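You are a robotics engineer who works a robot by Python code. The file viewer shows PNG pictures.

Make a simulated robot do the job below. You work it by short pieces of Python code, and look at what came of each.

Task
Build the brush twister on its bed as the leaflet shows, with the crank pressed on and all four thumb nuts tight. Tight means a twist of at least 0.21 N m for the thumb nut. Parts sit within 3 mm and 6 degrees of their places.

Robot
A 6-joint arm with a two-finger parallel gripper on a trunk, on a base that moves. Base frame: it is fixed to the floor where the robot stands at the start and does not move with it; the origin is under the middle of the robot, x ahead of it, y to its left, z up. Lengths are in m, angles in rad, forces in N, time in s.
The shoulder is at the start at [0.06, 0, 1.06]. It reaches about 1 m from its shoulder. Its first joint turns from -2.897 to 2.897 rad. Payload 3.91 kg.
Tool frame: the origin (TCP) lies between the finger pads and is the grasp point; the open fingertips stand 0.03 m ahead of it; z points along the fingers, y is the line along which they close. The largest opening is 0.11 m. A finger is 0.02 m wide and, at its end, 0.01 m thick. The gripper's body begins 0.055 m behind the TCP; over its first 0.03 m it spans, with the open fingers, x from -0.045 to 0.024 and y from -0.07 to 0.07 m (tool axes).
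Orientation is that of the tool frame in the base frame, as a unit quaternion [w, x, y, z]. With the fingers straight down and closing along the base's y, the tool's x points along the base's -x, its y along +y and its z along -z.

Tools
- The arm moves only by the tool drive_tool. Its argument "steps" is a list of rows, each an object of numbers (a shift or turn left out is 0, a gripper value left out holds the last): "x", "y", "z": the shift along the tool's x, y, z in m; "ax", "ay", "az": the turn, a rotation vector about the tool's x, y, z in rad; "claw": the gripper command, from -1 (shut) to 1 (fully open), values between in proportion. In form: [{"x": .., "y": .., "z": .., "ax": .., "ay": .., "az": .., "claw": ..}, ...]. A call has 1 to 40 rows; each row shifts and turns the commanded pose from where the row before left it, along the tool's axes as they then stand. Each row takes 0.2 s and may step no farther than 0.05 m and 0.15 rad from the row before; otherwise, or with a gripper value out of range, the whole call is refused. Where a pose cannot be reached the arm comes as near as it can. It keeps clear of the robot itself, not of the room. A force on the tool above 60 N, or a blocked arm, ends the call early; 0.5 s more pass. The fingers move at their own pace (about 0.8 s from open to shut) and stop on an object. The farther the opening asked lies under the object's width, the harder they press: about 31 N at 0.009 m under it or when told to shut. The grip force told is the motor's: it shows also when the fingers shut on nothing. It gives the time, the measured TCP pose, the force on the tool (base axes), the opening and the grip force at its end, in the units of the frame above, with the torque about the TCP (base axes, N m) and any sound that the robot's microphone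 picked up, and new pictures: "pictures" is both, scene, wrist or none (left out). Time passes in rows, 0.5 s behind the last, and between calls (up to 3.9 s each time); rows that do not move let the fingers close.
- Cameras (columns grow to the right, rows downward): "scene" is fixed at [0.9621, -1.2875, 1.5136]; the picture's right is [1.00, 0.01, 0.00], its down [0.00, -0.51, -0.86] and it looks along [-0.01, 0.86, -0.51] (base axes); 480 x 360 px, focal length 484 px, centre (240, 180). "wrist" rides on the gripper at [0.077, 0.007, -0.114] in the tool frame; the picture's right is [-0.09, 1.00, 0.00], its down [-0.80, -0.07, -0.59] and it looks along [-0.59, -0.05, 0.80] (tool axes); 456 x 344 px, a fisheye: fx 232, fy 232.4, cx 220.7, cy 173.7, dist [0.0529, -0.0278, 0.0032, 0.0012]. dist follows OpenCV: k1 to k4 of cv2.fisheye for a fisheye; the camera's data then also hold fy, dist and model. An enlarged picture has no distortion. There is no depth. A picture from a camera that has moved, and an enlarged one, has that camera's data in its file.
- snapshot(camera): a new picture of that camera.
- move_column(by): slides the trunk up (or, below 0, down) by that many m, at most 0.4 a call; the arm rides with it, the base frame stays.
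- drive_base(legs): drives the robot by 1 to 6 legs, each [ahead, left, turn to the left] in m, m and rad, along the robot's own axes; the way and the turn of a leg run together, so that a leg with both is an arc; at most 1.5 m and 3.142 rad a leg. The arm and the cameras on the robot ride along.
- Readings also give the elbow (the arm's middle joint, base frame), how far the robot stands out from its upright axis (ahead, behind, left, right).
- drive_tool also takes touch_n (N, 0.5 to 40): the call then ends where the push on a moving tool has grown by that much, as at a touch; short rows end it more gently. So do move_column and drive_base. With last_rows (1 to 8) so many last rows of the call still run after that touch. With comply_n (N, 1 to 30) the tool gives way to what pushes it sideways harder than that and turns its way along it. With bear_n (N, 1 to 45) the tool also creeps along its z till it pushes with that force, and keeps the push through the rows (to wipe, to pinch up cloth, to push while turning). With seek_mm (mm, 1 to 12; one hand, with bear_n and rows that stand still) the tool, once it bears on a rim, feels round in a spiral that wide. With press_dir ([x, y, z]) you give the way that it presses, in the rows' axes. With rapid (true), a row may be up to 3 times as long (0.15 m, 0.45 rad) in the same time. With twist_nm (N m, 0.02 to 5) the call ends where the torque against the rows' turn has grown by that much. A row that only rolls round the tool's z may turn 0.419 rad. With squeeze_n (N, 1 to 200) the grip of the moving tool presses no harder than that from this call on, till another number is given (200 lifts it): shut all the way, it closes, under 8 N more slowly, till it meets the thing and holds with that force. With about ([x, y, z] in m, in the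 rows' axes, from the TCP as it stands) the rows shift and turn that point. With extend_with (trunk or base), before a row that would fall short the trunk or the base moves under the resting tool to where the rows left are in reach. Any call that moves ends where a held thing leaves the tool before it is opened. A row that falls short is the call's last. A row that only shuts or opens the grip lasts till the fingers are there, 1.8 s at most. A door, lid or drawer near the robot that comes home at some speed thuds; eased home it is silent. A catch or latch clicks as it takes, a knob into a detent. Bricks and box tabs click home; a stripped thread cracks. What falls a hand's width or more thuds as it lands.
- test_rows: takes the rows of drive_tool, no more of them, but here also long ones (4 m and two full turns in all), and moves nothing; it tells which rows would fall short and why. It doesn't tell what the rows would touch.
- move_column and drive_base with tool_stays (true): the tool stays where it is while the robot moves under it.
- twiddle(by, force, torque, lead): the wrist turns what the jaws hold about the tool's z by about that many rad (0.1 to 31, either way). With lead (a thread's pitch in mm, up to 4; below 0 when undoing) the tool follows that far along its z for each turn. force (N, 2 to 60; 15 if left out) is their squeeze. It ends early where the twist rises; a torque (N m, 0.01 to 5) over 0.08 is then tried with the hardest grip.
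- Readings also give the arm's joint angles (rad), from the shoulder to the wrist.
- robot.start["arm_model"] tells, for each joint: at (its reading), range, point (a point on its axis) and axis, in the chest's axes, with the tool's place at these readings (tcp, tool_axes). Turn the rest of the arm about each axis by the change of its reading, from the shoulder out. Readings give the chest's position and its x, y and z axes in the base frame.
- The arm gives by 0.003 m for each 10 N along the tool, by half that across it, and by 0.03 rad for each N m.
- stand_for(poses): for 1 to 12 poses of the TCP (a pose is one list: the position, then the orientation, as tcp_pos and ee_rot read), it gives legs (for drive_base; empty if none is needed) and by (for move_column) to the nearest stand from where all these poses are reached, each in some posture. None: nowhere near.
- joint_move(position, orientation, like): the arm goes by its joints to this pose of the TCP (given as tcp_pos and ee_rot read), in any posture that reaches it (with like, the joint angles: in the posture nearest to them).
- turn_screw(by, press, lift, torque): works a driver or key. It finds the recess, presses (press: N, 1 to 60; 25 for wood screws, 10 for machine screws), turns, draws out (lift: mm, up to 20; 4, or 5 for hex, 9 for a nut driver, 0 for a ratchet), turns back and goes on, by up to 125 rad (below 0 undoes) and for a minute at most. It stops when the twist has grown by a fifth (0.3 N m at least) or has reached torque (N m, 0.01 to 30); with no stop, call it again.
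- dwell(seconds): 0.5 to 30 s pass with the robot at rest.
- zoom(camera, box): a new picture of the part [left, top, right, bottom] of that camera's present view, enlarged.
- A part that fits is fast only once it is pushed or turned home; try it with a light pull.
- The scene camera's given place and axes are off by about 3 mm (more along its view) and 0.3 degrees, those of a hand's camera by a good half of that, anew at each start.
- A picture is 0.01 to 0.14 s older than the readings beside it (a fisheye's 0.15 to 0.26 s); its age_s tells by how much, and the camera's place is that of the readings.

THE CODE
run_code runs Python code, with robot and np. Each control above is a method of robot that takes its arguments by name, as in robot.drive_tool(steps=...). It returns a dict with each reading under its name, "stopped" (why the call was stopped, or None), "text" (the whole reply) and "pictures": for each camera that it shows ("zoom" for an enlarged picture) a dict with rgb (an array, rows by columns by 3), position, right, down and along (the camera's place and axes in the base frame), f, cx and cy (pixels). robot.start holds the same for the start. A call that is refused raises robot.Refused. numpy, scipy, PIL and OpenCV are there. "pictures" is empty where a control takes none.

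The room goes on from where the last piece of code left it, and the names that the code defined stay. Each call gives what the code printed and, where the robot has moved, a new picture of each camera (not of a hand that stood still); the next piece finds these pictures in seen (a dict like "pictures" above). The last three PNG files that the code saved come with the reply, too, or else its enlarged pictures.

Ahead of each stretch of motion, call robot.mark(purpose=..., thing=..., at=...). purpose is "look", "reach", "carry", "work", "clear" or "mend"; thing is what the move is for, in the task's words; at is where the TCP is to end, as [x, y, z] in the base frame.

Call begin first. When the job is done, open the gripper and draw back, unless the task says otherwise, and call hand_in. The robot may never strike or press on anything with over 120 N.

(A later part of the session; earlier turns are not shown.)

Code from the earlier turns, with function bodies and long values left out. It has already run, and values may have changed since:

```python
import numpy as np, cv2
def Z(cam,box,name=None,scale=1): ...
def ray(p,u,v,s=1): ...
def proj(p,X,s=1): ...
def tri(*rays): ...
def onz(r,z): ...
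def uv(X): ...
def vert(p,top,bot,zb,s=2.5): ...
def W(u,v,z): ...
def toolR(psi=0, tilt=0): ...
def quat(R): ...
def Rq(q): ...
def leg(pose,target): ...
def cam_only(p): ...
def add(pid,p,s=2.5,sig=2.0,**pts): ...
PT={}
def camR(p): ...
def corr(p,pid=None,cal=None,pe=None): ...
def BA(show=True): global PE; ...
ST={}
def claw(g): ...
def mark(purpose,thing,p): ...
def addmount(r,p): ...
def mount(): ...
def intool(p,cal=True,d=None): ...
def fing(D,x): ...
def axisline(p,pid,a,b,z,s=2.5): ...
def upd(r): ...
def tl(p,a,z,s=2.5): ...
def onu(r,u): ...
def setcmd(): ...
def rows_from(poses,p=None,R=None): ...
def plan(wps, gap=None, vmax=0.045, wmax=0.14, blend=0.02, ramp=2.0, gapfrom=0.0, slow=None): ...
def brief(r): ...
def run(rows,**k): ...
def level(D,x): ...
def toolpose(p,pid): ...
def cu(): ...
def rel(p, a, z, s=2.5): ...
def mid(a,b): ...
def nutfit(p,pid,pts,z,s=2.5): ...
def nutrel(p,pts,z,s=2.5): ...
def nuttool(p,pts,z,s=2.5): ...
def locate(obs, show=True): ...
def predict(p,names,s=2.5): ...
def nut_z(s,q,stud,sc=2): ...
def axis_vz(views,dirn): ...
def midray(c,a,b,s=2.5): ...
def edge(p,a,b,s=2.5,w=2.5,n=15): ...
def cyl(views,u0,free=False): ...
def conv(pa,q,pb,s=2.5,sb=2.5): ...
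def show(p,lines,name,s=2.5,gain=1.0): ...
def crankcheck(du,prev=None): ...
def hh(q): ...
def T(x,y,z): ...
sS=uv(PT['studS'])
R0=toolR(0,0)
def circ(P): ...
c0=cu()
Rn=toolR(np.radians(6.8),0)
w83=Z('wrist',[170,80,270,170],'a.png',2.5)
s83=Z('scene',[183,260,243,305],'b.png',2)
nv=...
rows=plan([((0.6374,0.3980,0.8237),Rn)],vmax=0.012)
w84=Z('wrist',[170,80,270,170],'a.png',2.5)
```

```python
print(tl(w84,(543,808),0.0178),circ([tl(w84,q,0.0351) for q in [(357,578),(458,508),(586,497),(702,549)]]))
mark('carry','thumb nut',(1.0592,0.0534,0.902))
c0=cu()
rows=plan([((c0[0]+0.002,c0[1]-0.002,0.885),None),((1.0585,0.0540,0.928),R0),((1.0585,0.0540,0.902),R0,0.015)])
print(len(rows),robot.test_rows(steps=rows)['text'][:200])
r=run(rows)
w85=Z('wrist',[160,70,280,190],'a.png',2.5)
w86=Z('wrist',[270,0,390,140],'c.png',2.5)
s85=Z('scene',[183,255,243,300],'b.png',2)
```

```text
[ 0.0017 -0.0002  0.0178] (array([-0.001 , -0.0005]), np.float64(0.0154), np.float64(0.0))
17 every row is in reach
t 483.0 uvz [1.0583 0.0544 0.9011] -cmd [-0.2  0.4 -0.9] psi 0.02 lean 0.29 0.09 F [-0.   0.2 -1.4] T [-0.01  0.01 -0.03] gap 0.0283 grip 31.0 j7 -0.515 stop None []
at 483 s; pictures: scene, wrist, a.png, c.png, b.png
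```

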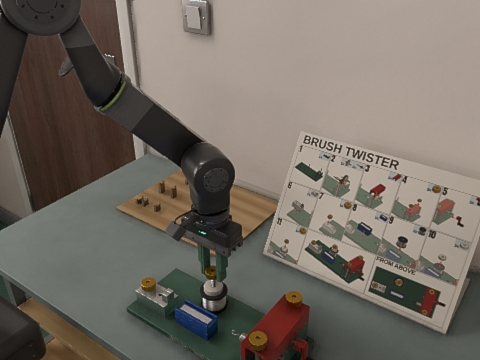

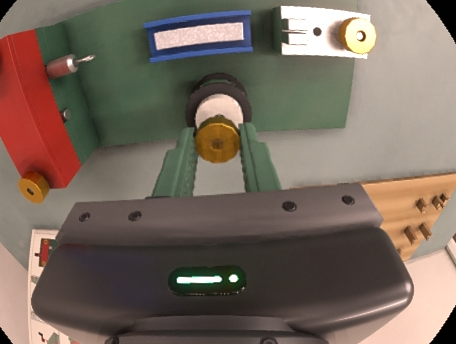

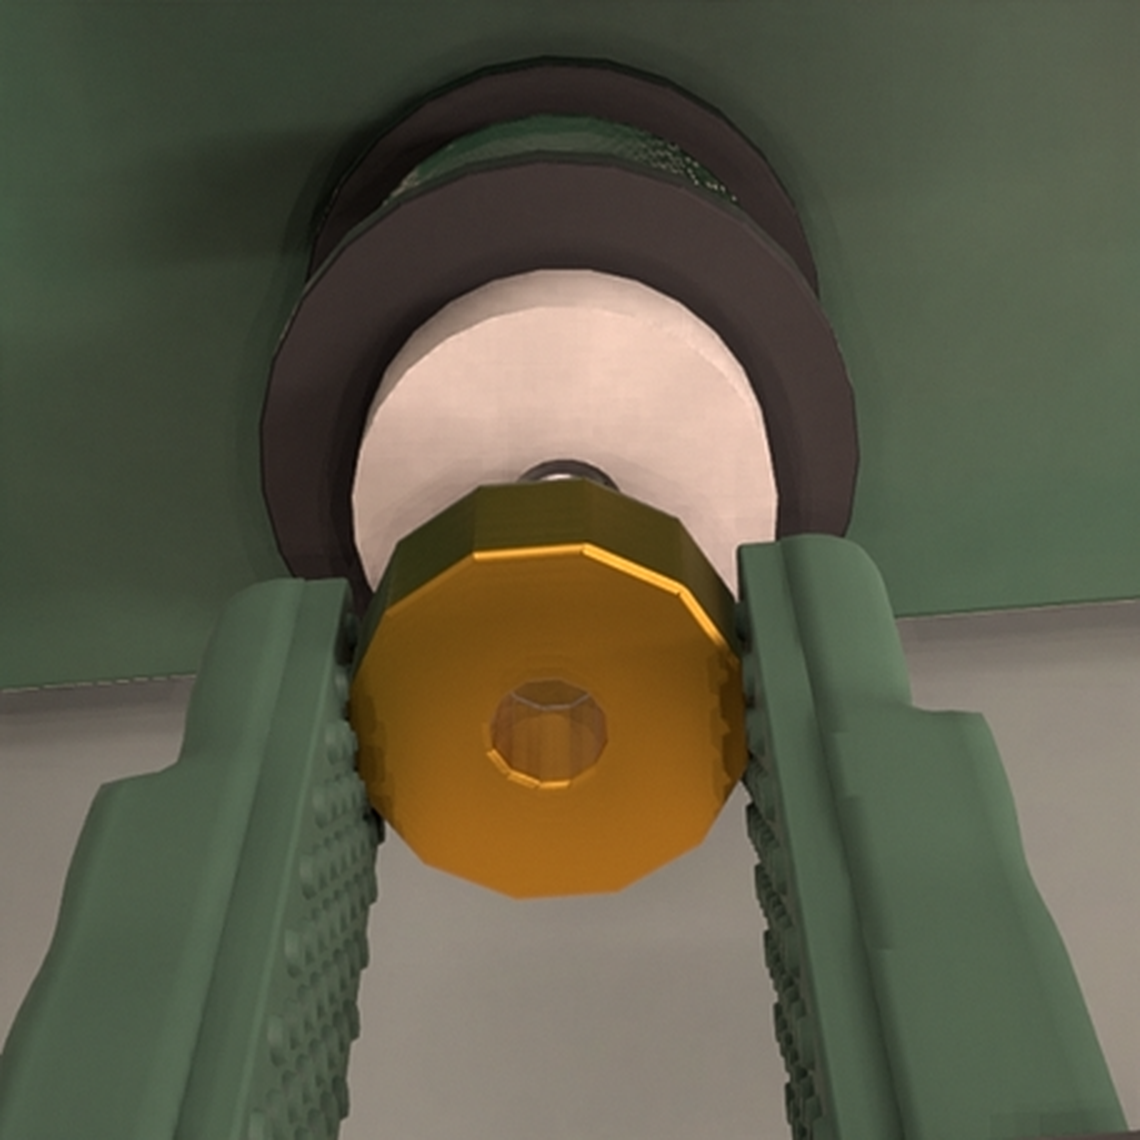

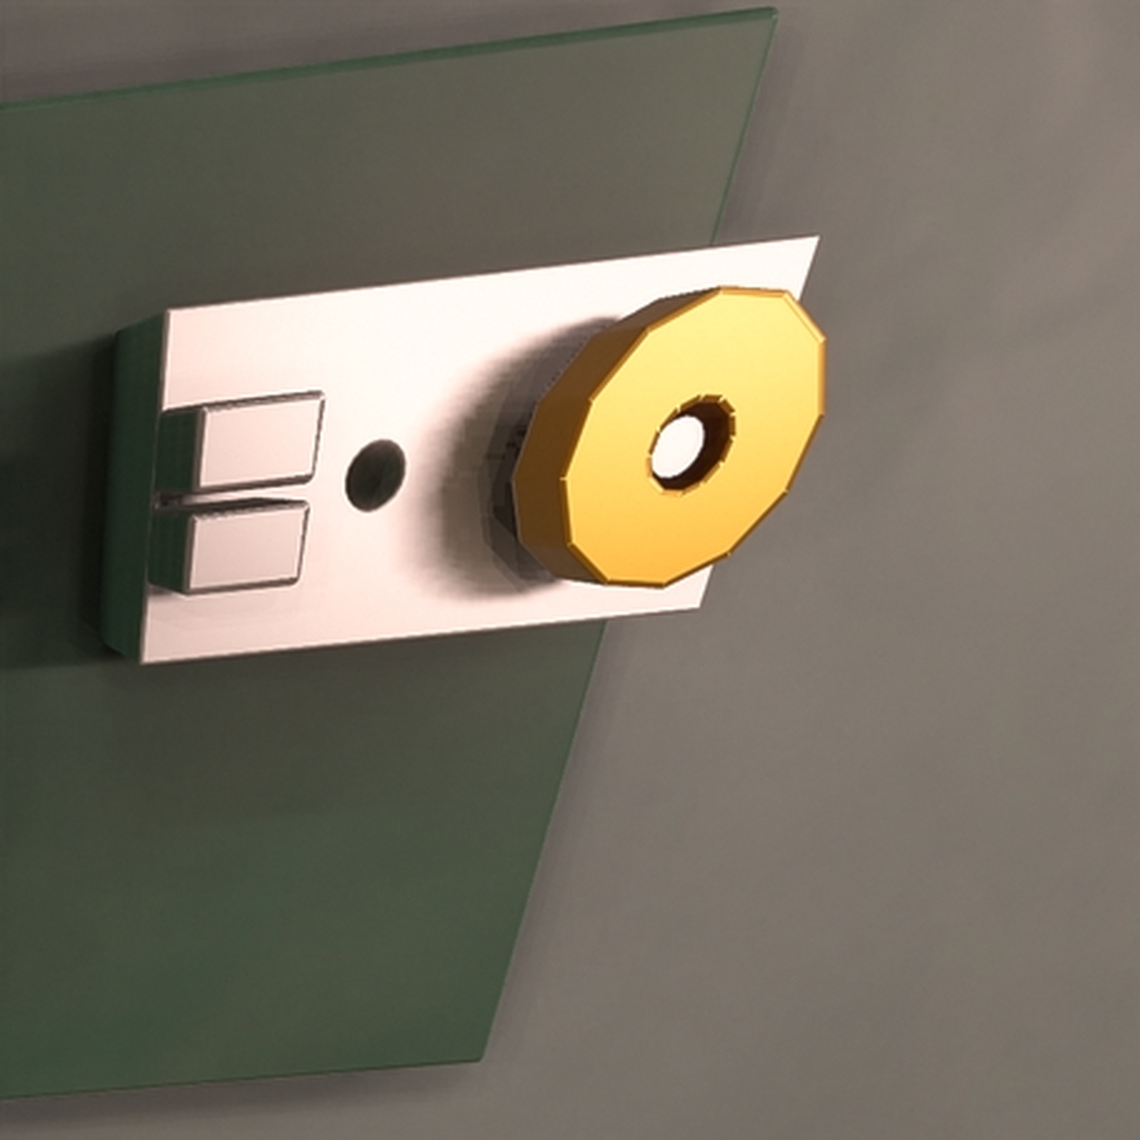

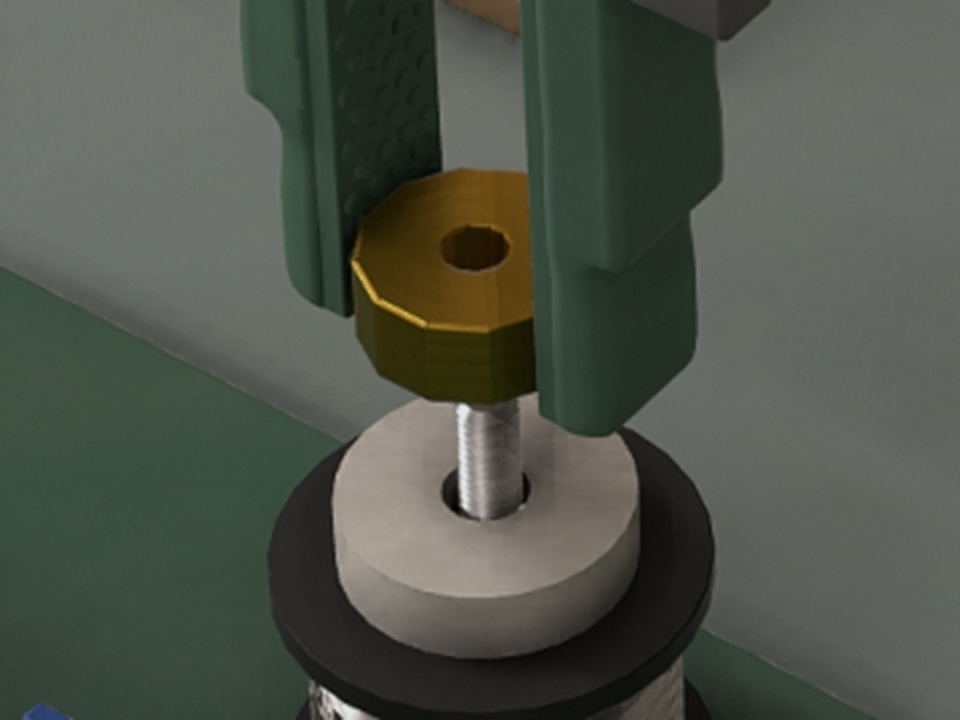

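```python
tp,tR=locate([(w86,2.5,{'studA':(677,447),'bedBL':(482,1059),'bedFL':(777,13)})])
nv=[(453,593),(589,582),(710,635),(320,893),(390,970),(502,1014),(630,1004),(729,944),(782,853),(345,665)]
for zt in (0.0178,0.0188): print(zt,circ([tl(w84,q,zt) for q in nv]))
print(uv(tp+tR@np.array([0.0014,-0.0002,0.035])),sS)
print(circ([rel(w85,q,0.8327) for q in [(261,428),(263,490),(277,555),(275,360),(305,295),(360,235),(430,190),(550,160),(670,182),(750,228),(820,305),(853,395),(859,455),(853,515)]]))
c=corr(s85,'s');print(uv(onz(ray(c,475,247,2),tp[2]-0.0178)),uv(onz(ray(c,475,247,2),tp[2]-0.0168)))
```

```text
located [1.0594 0.0535 0.9011] corr mm [ 1.1  -0.91 -0.06] res [-0.2 -0.5  0.   1.2 -0.7 -0.7]
0.0178 (array([ 0.0015, -0.0002]), np.float64(0.0149), np.float64(5e-05))
0.0188 (array([ 0.001 , -0.0003]), np.float64(0.015), np.float64(5e-05))
[1.0598 0.0522 0.8661] [1.0592 0.0534 0.8583]
(array([-0.    , -0.0004]), np.float64(0.028), np.float64(0.00012))
[1.0592 0.0524 0.8833] [1.0599 0.0516 0.8843]
at 483 s; pictures: none, as the robot has not moved
```

```python
mark('carry','thumb nut',(1.0583,0.0552,0.8845))
r=run(plan([((1.0584,0.0550,0.8950),R0)],vmax=0.004))
w87=Z('wrist',[160,70,280,190],'a.png',2.5)
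s87=Z('scene',[183,255,243,300],'b.png',2)
```

```text
t 484.0 uvz [1.0587 0.0557 0.8943] -cmd [ 0.3  0.7 -0.7] psi -0.03 lean 0.36 -0.08 F [-0.  -0.1 -1.6] T [-0.03 -0.01  0.01] gap 0.0283 grip 31.4 j7 -0.511 stop None []
at 484 s; pictures: scene, wrist, a.png, b.png
```

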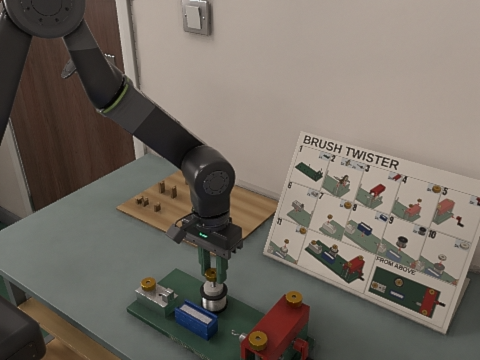

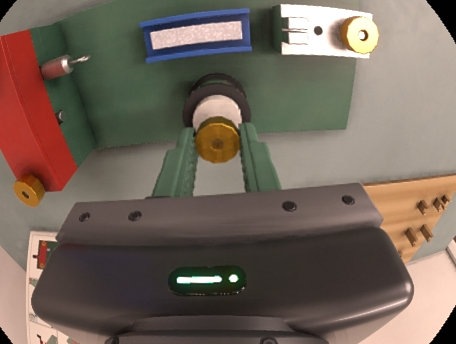

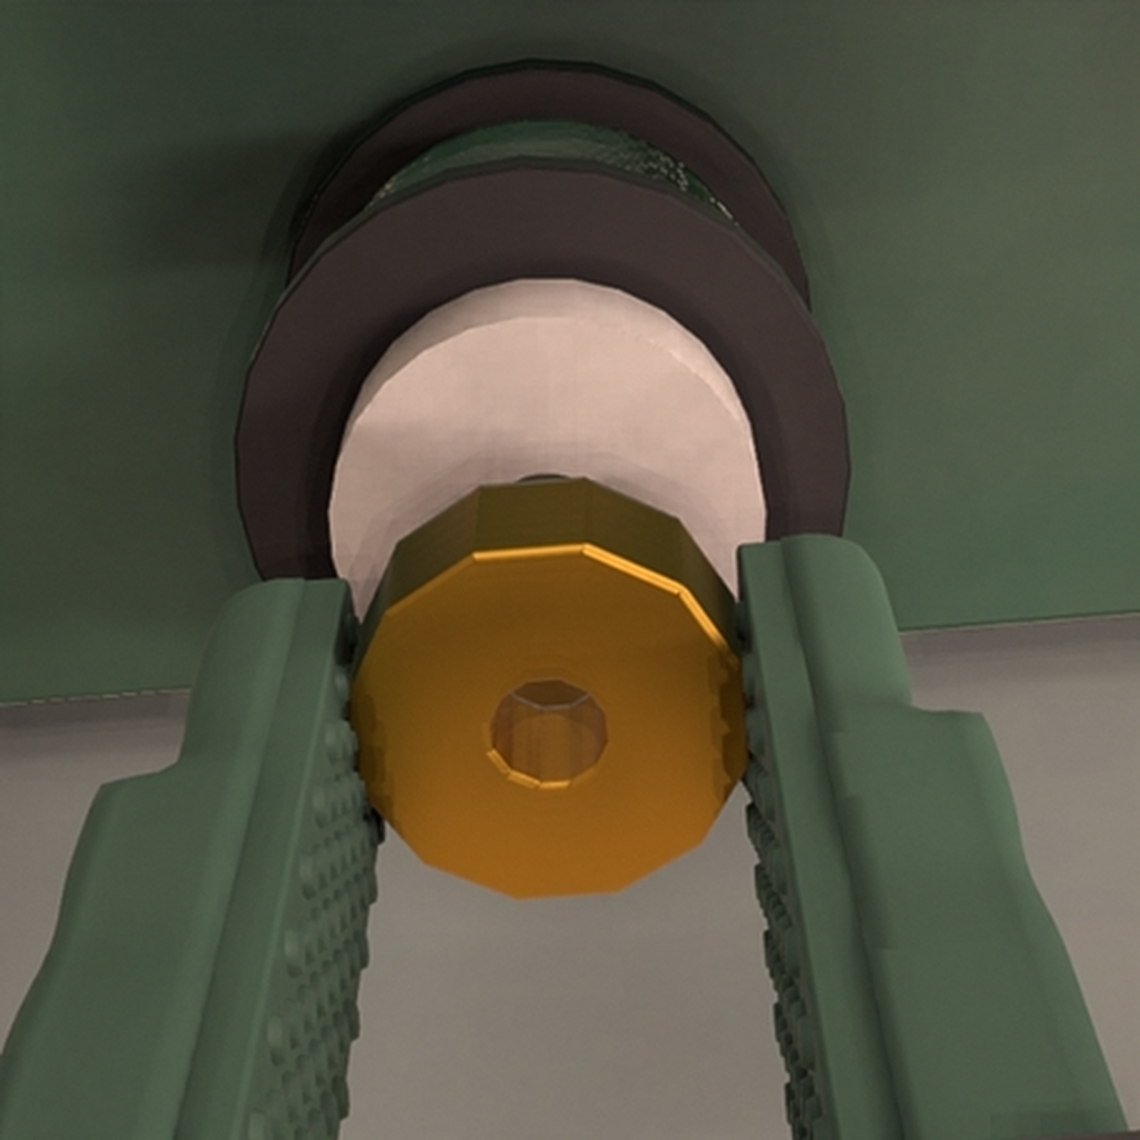

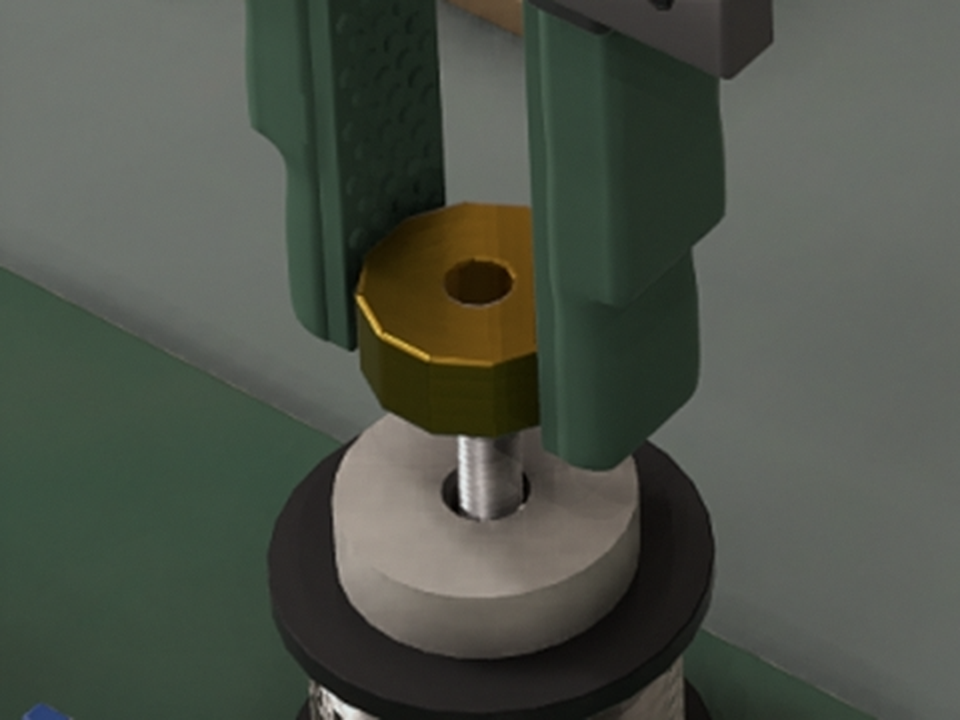

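```python
print(circ([rel(w87,q,0.8327) for q in [(235,445),(238,510),(255,575),(249,376),(280,310),(335,245),(410,198),(535,167),(655,188),(740,238),(810,320),(843,408),(850,470),(843,530)]]))
print(uv(ST['R']@np.array([0.0013,-0.0002,0.035])))
c=corr(s87,'s');print(uv(onz(ray(c,479,282,2),ST['p'][2]-0.0178)))
```

```text
(array([ 0.0014, -0.0021]), np.float64(0.0278), np.float64(0.00014))
[ 0.0004 -0.0013 -0.035 ]
[1.0586 0.0537 0.8765]
at 484 s; pictures: none, as the robot has not moved
```

```python
rows=plan([((1.0590,0.0547,0.893),R0)],vmax=0.002)
r=run(rows+[{'z':0.002}]*6,touch_n=6)
w88=Z('wrist',[160,70,280,190],'a.png',2.5)
s88=Z('scene',[183,255,243,300],'b.png',2)
```

```text
t 486.3 uvz [1.0589 0.0553 0.8841] -cmd [-0.1  0.6  3.1] psi -0.02 lean 0.33 0.08 F [-1.1 -0.8 -0.1] T [ 0.02  0.01 -0.01] gap 0.0283 grip 30.9 j7 -0.511 stop stopped in row 9: the force on the tool changed by as much as was asked; the commanded pose now lies on the row's line, as far along as the tool got ["stopped in row 9: the force on the tool changed by as much as was asked; the commanded pose now lies on the row's line, as far along as the tool got"]
  (cmd reset to measured)
at 486 s; pictures: scene, wrist, a.png, b.png
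```

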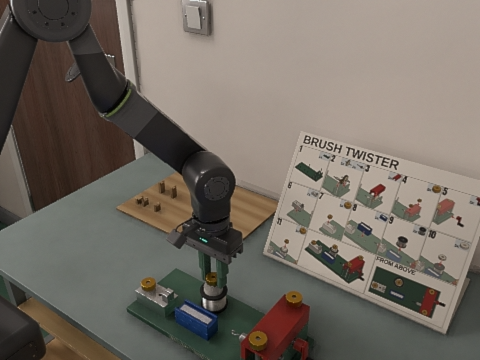

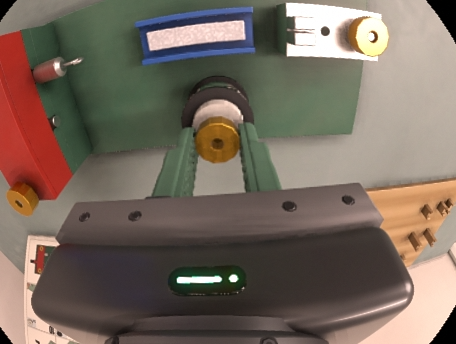

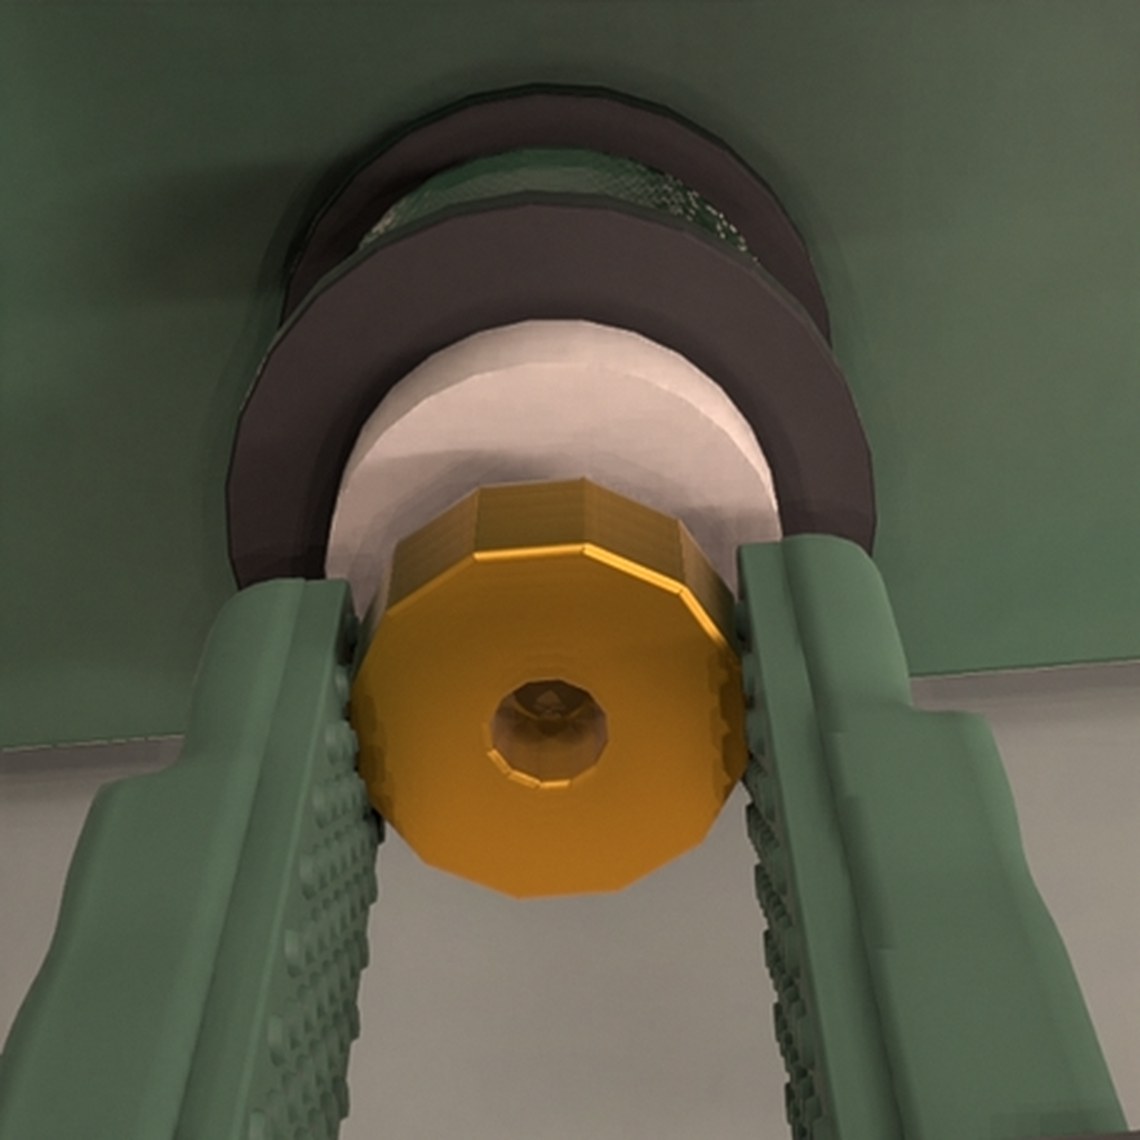

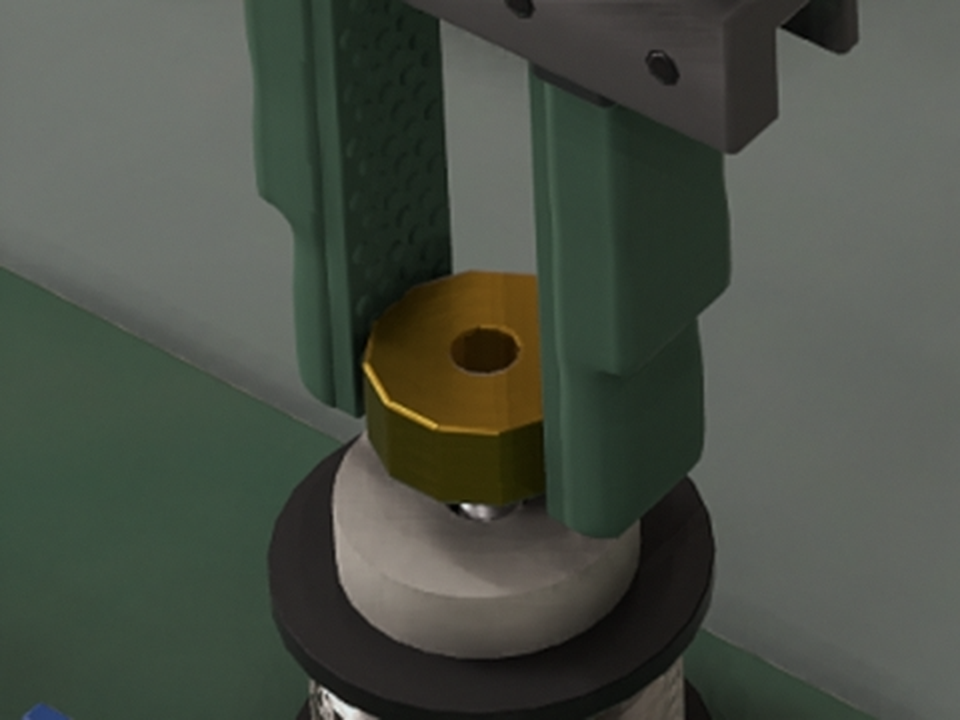

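```python
mark('work','thumb nut',(1.0589,0.0545,0.879))
r=robot.twiddle(by=31,force=15,torque=0.33,lead=1.25)
upd(r);brief(r);setcmd();print(r['text'])
s89=Z('scene',[183,255,243,300],'b.png',2)
w89=Z('wrist',[160,70,280,190],'a.png',2.5)
```

```text
t 545.6 uvz [1.0587 0.0528 0.88  ] -cmd [-0.1 -2.6 -4.2] psi 179.87 lean -0.06 -0.61 F [-0.6  0.8 -0.1] T [ 0.01  0.02 -0.02] gap 0.0448 grip 0.0 j7 2.628 stop None ['mean force: [-0.27, -0.27, -0.1]', 'fingers rolled: 18.85', 'strokes: 7']
t: 545.6
tcp_pos: [0.897, -0.5647, 0.8803]
ee_rot: [0.002, 0.888, 0.461, -0.005]
force: [0.0, 1.0, -0.1]
mean force: [-0.27, -0.27, -0.1]
wrist_torque: [0.02, 0.01, -0.02]
finger_gap: 0.0448
gripper_force: 0.0
joint angles: [0.525, 0.819, 0.0, 1.611, -0.007, 0.721, 2.628]
elbow: [0.6918, -0.5861, 1.3911]
trunk travel left (down, up): [-0.475, 0.065]
robot x, y, heading: [0.4027, -0.7543, 0.969]
stands out: [0.544, 0.28, 0.28, 0.353]
chest position: [0.4058, -0.7567, 1.0603]
chest axes: [[0.569, 0.8224, -0.0011], [-0.8223, 0.569, 0.001], [0.0015, 0.0003, 1.0]]
fingers rolled: 18.85
strokes: 7
at 546 s; pictures: scene, wrist, b.png, a.png
```

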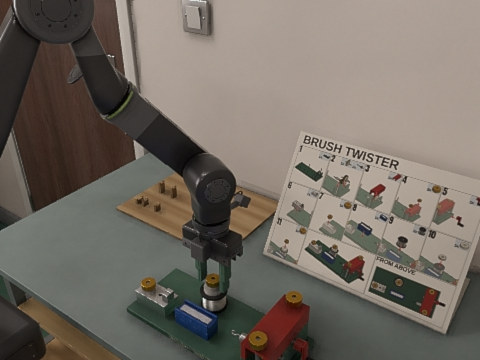

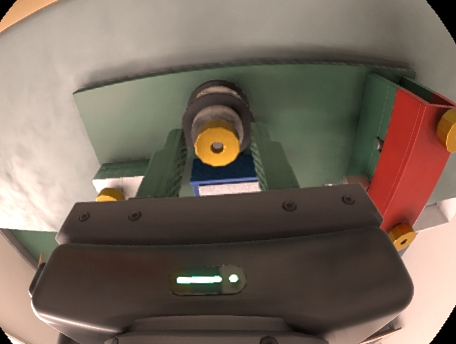

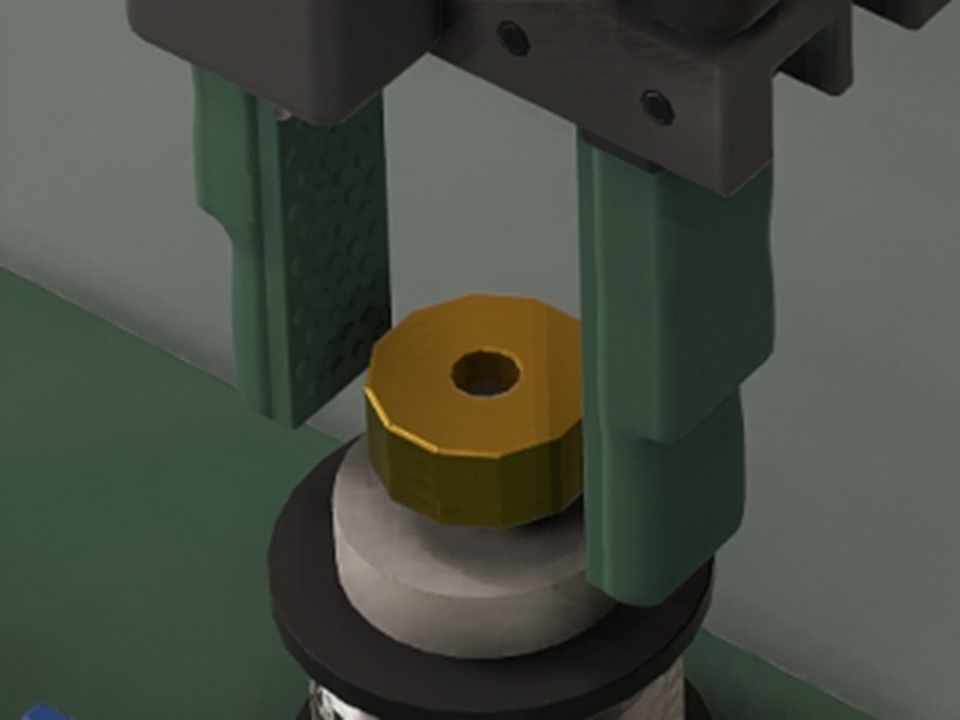

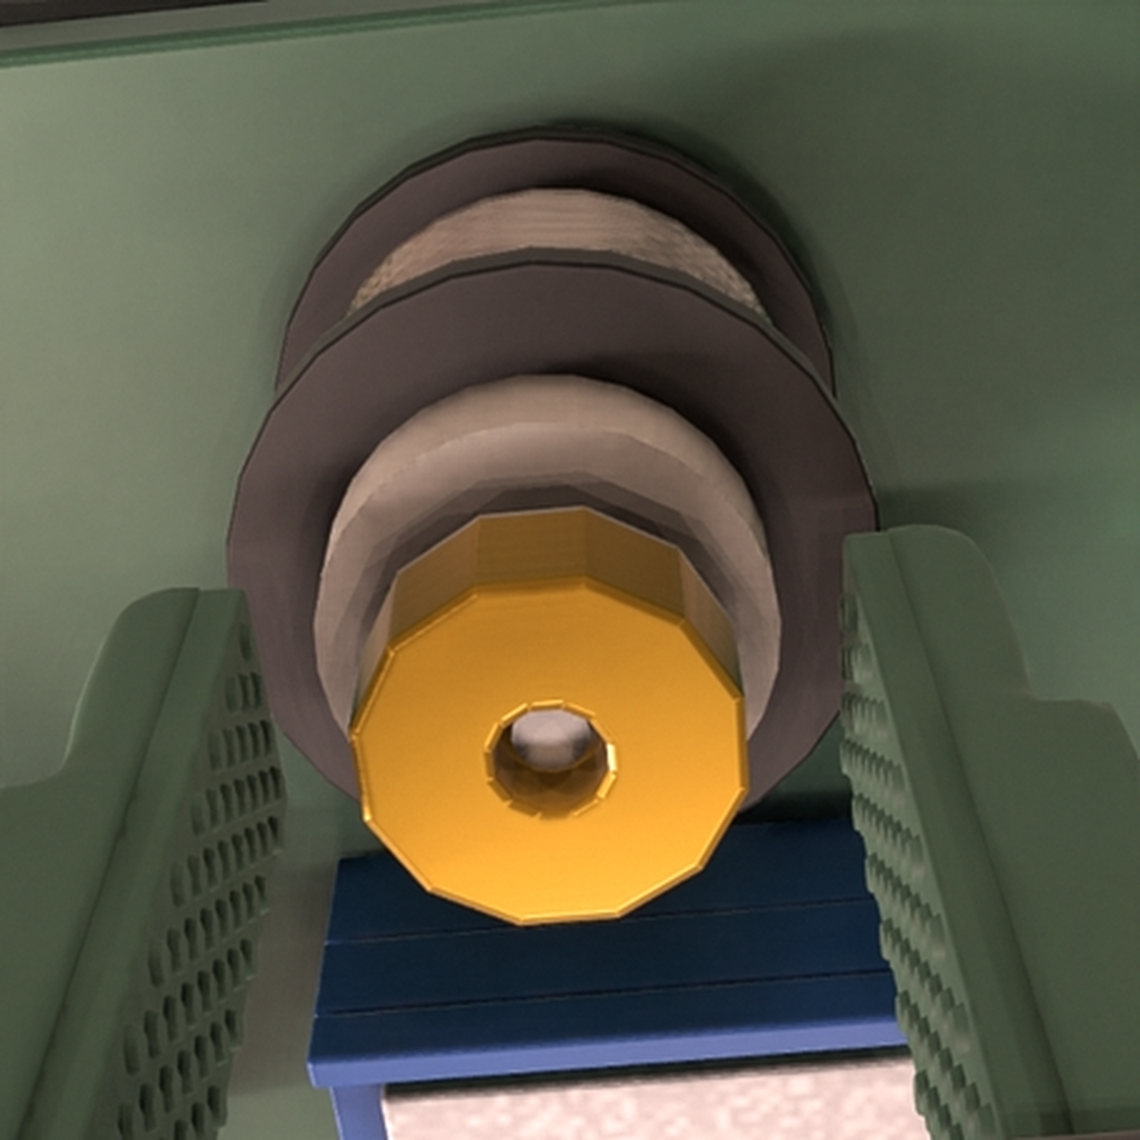

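```python
print(nut_z(s88,(484,349),'studS',sc=2),nut_z(s89,(486,373),'studS',sc=2))
mark('work','thumb nut',(1.0589,0.0534,0.8785))
r=robot.twiddle(by=12,force=15,torque=0.33,lead=1.25)
upd(r);brief(r);setcmd();print(r['text'][-500:])
s90=Z('scene',[183,255,243,300],'b.png',2)
w90=Z('wrist',[160,70,280,190],'a.png',2.5)
```

```text
(np.float64(0.8662920628291788), [0.0, 0.0]) (np.float64(0.8623982438970242), [0.06, 0.06])
t 589.7 uvz [1.0593 0.0541 0.8779] -cmd [ 0.6  1.4 -2.1] psi -14.95 lean -0.19 -0.23 F [ 0.4 -0.4  0.6] T [0.01 0.03 0.  ] gap 0.0443 grip 0.0 j7 -0.264 stop it turns too hard, or the strokes slip, at about 0.31 N m ['mean force: [-0.34, -0.19, -0.32]', 'fingers rolled: 6.336', 'strokes: 5', 'stopped: it turns too hard, or the strokes slip, at about 0.31 N m']
2, 0.0]
finger_gap: 0.0443
gripper_force: 0.0
joint angles: [0.527, 0.819, 0.0, 1.611, 0.002, 0.714, -0.264]
elbow: [0.6938, -0.588, 1.3904]
trunk travel left (down, up): [-0.475, 0.065]
robot x, y, heading: [0.4026, -0.7543, 0.969]
stands out: [0.533, 0.28, 0.28, 0.357]
chest position: [0.4058, -0.7567, 1.0603]
chest axes: [[0.569, 0.8224, -0.0011], [-0.8224, 0.569, 0.001], [0.0014, 0.0003, 1.0]]
fingers rolled: 6.336
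strokes: 5
stopped: it turns too hard, or the strokes slip, at about 0.31 N m
at 590 s; pictures: scene, wrist, b.png, a.png
```

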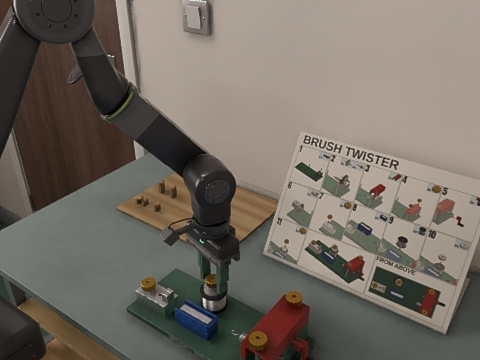

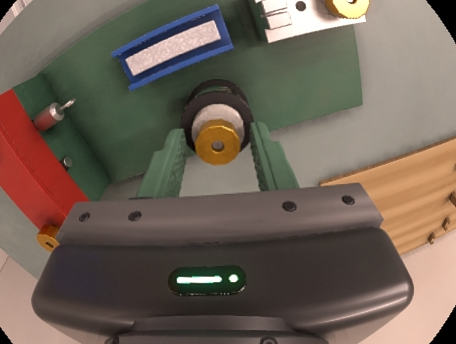

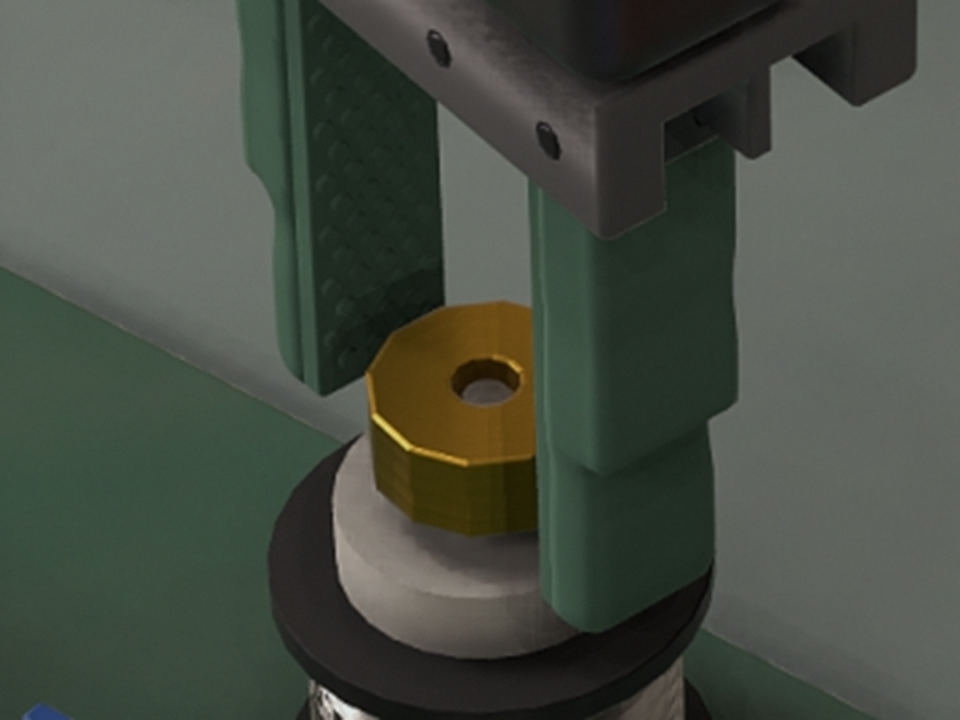

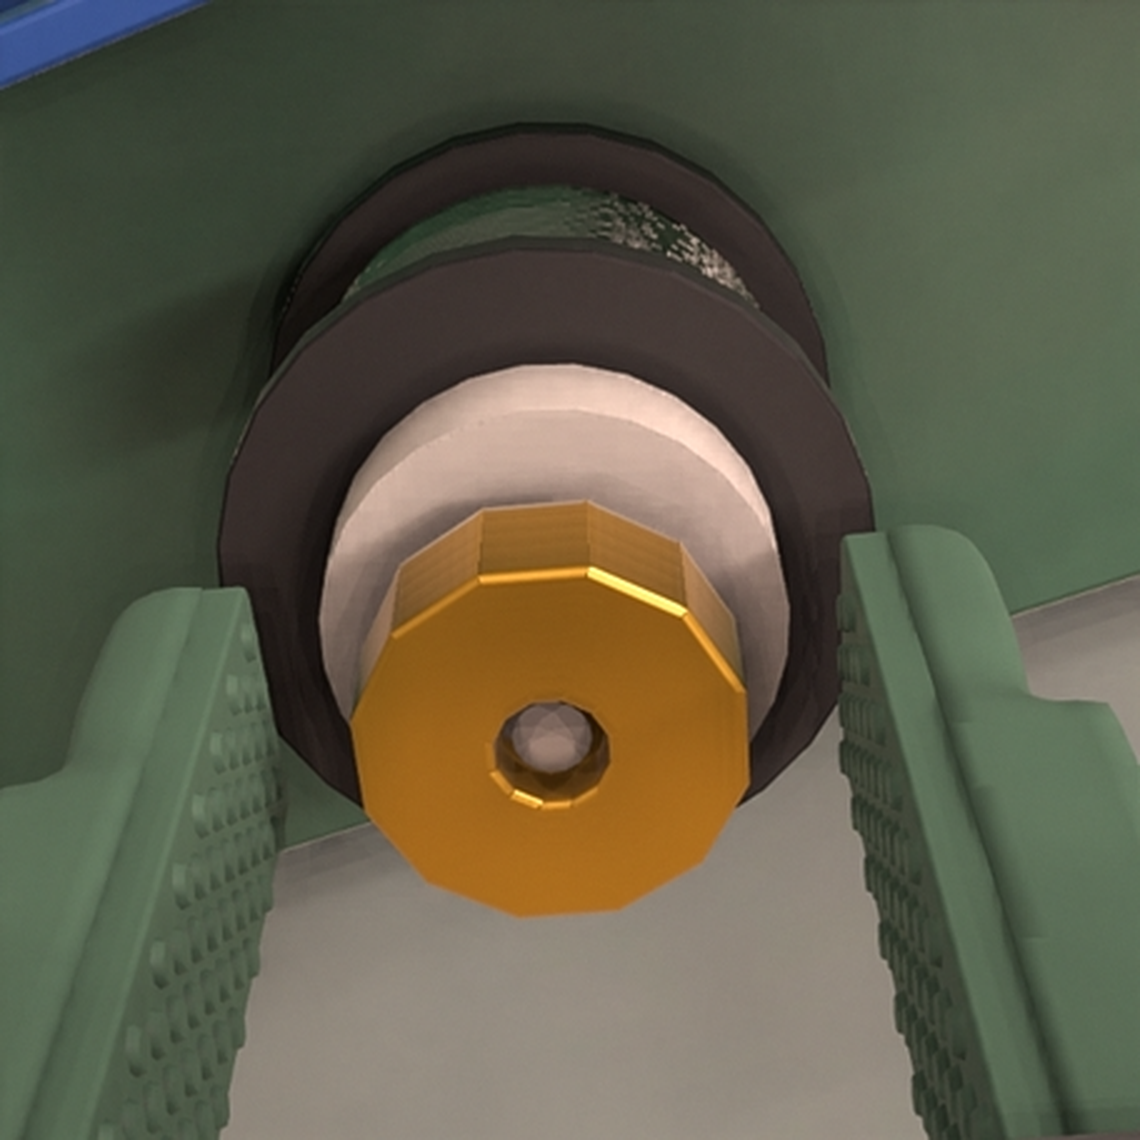

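```python
print(nut_z(s90,(487,381),'studS',sc=2))
c0=cu()
mark('clear','brush twister',(1.05,0.03,1.06))
rows=plan([((c0[0],c0[1],0.93),None),((1.05,0.03,1.06),R0)],gap=0.11,gapfrom=0.3)
print(len(rows),robot.test_rows(steps=rows)['text'][:200])
r=run(rows)
s91=Z('scene',[115,210,325,360],'a.png',3)
w91=Z('wrist',[90,10,330,190],'b.png',3)
```

```text
(np.float64(0.861093864245525), [0.1, 0.1])
6 every row is in reach
t 591.5 uvz [1.0486 0.0275 1.0614] -cmd [-1.4 -2.5  1.4] psi 0.26 lean 0.12 0.32 F [-0.4  0.4 -0.7] T [-0.03  0.   -0.01] gap 0.1099 grip 0.0 j7 -0.536 stop None []
at 592 s; pictures: scene, wrist, a.png, b.png
```

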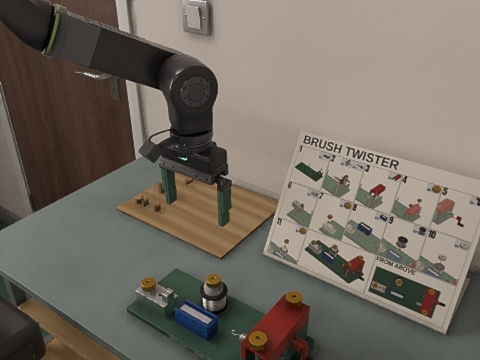

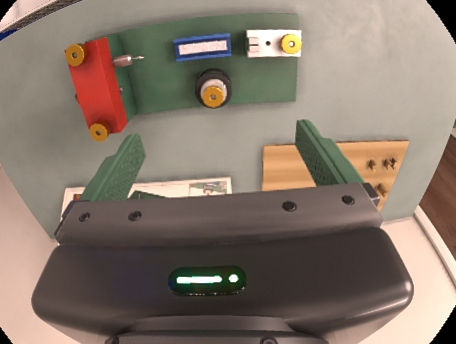

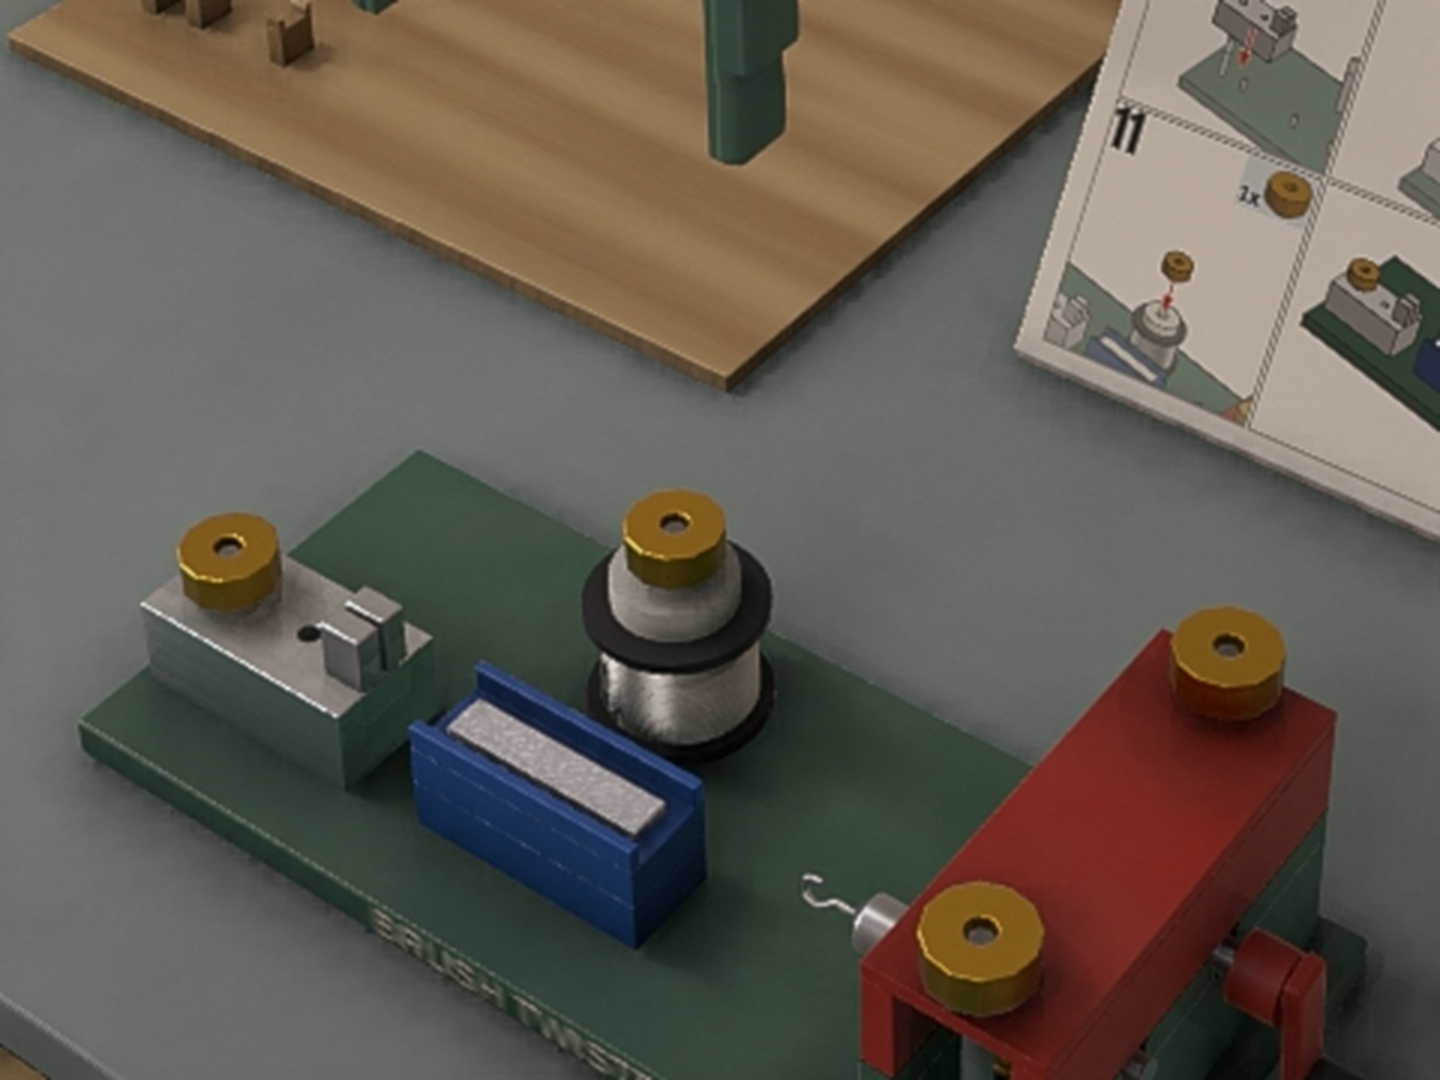

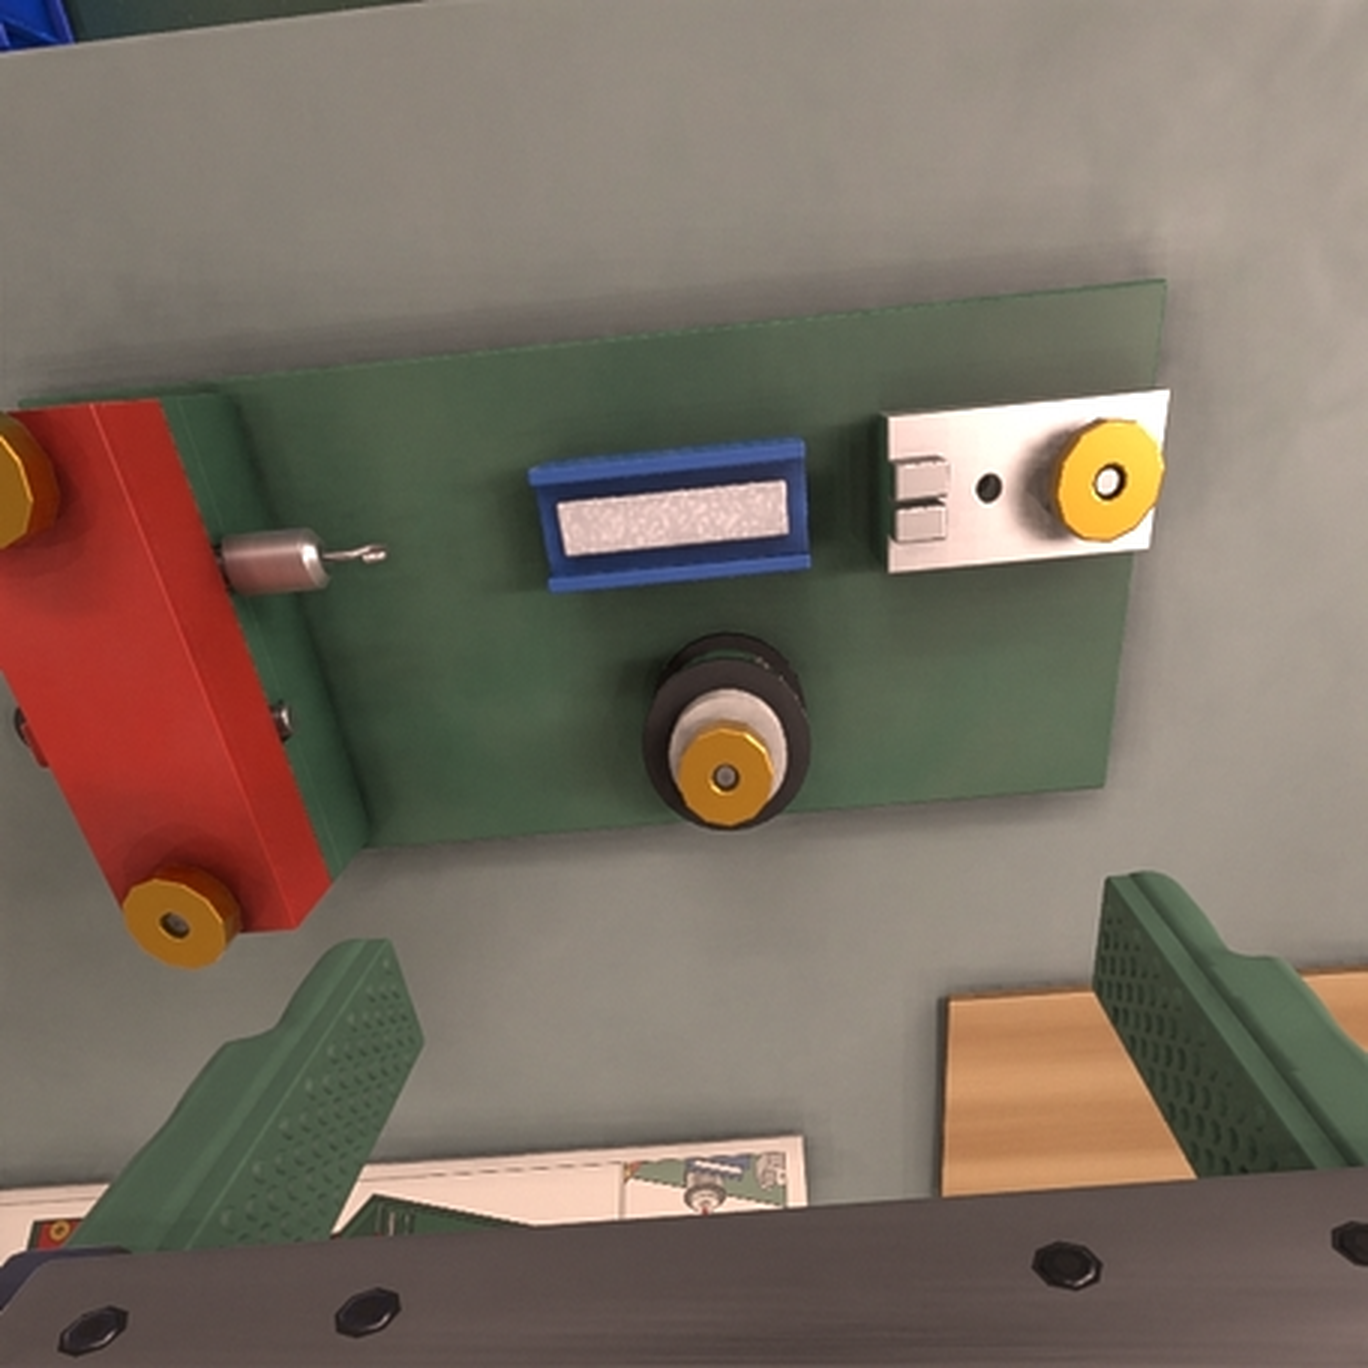

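```python
s92=Z('scene',[240,285,340,360],'a.png',2)
s93=Z('scene',[400,278,460,323],'b.png',2)
s94=Z('scene',[325,250,385,295],'c.png',2)
for n,q in dict(studA=(229,545),studS=(675,522),studR=(1228,645),studN=(980,931)).items():
    print(n,round(float(nut_z(s91,q,n,sc=3)[0]-uv(PT[n])[2])*1000,1))
```

```text
studA 3.3
studS 3.3
studR 2.8
studN 2.8
at 592 s; pictures: a.png, b.png, c.png
```

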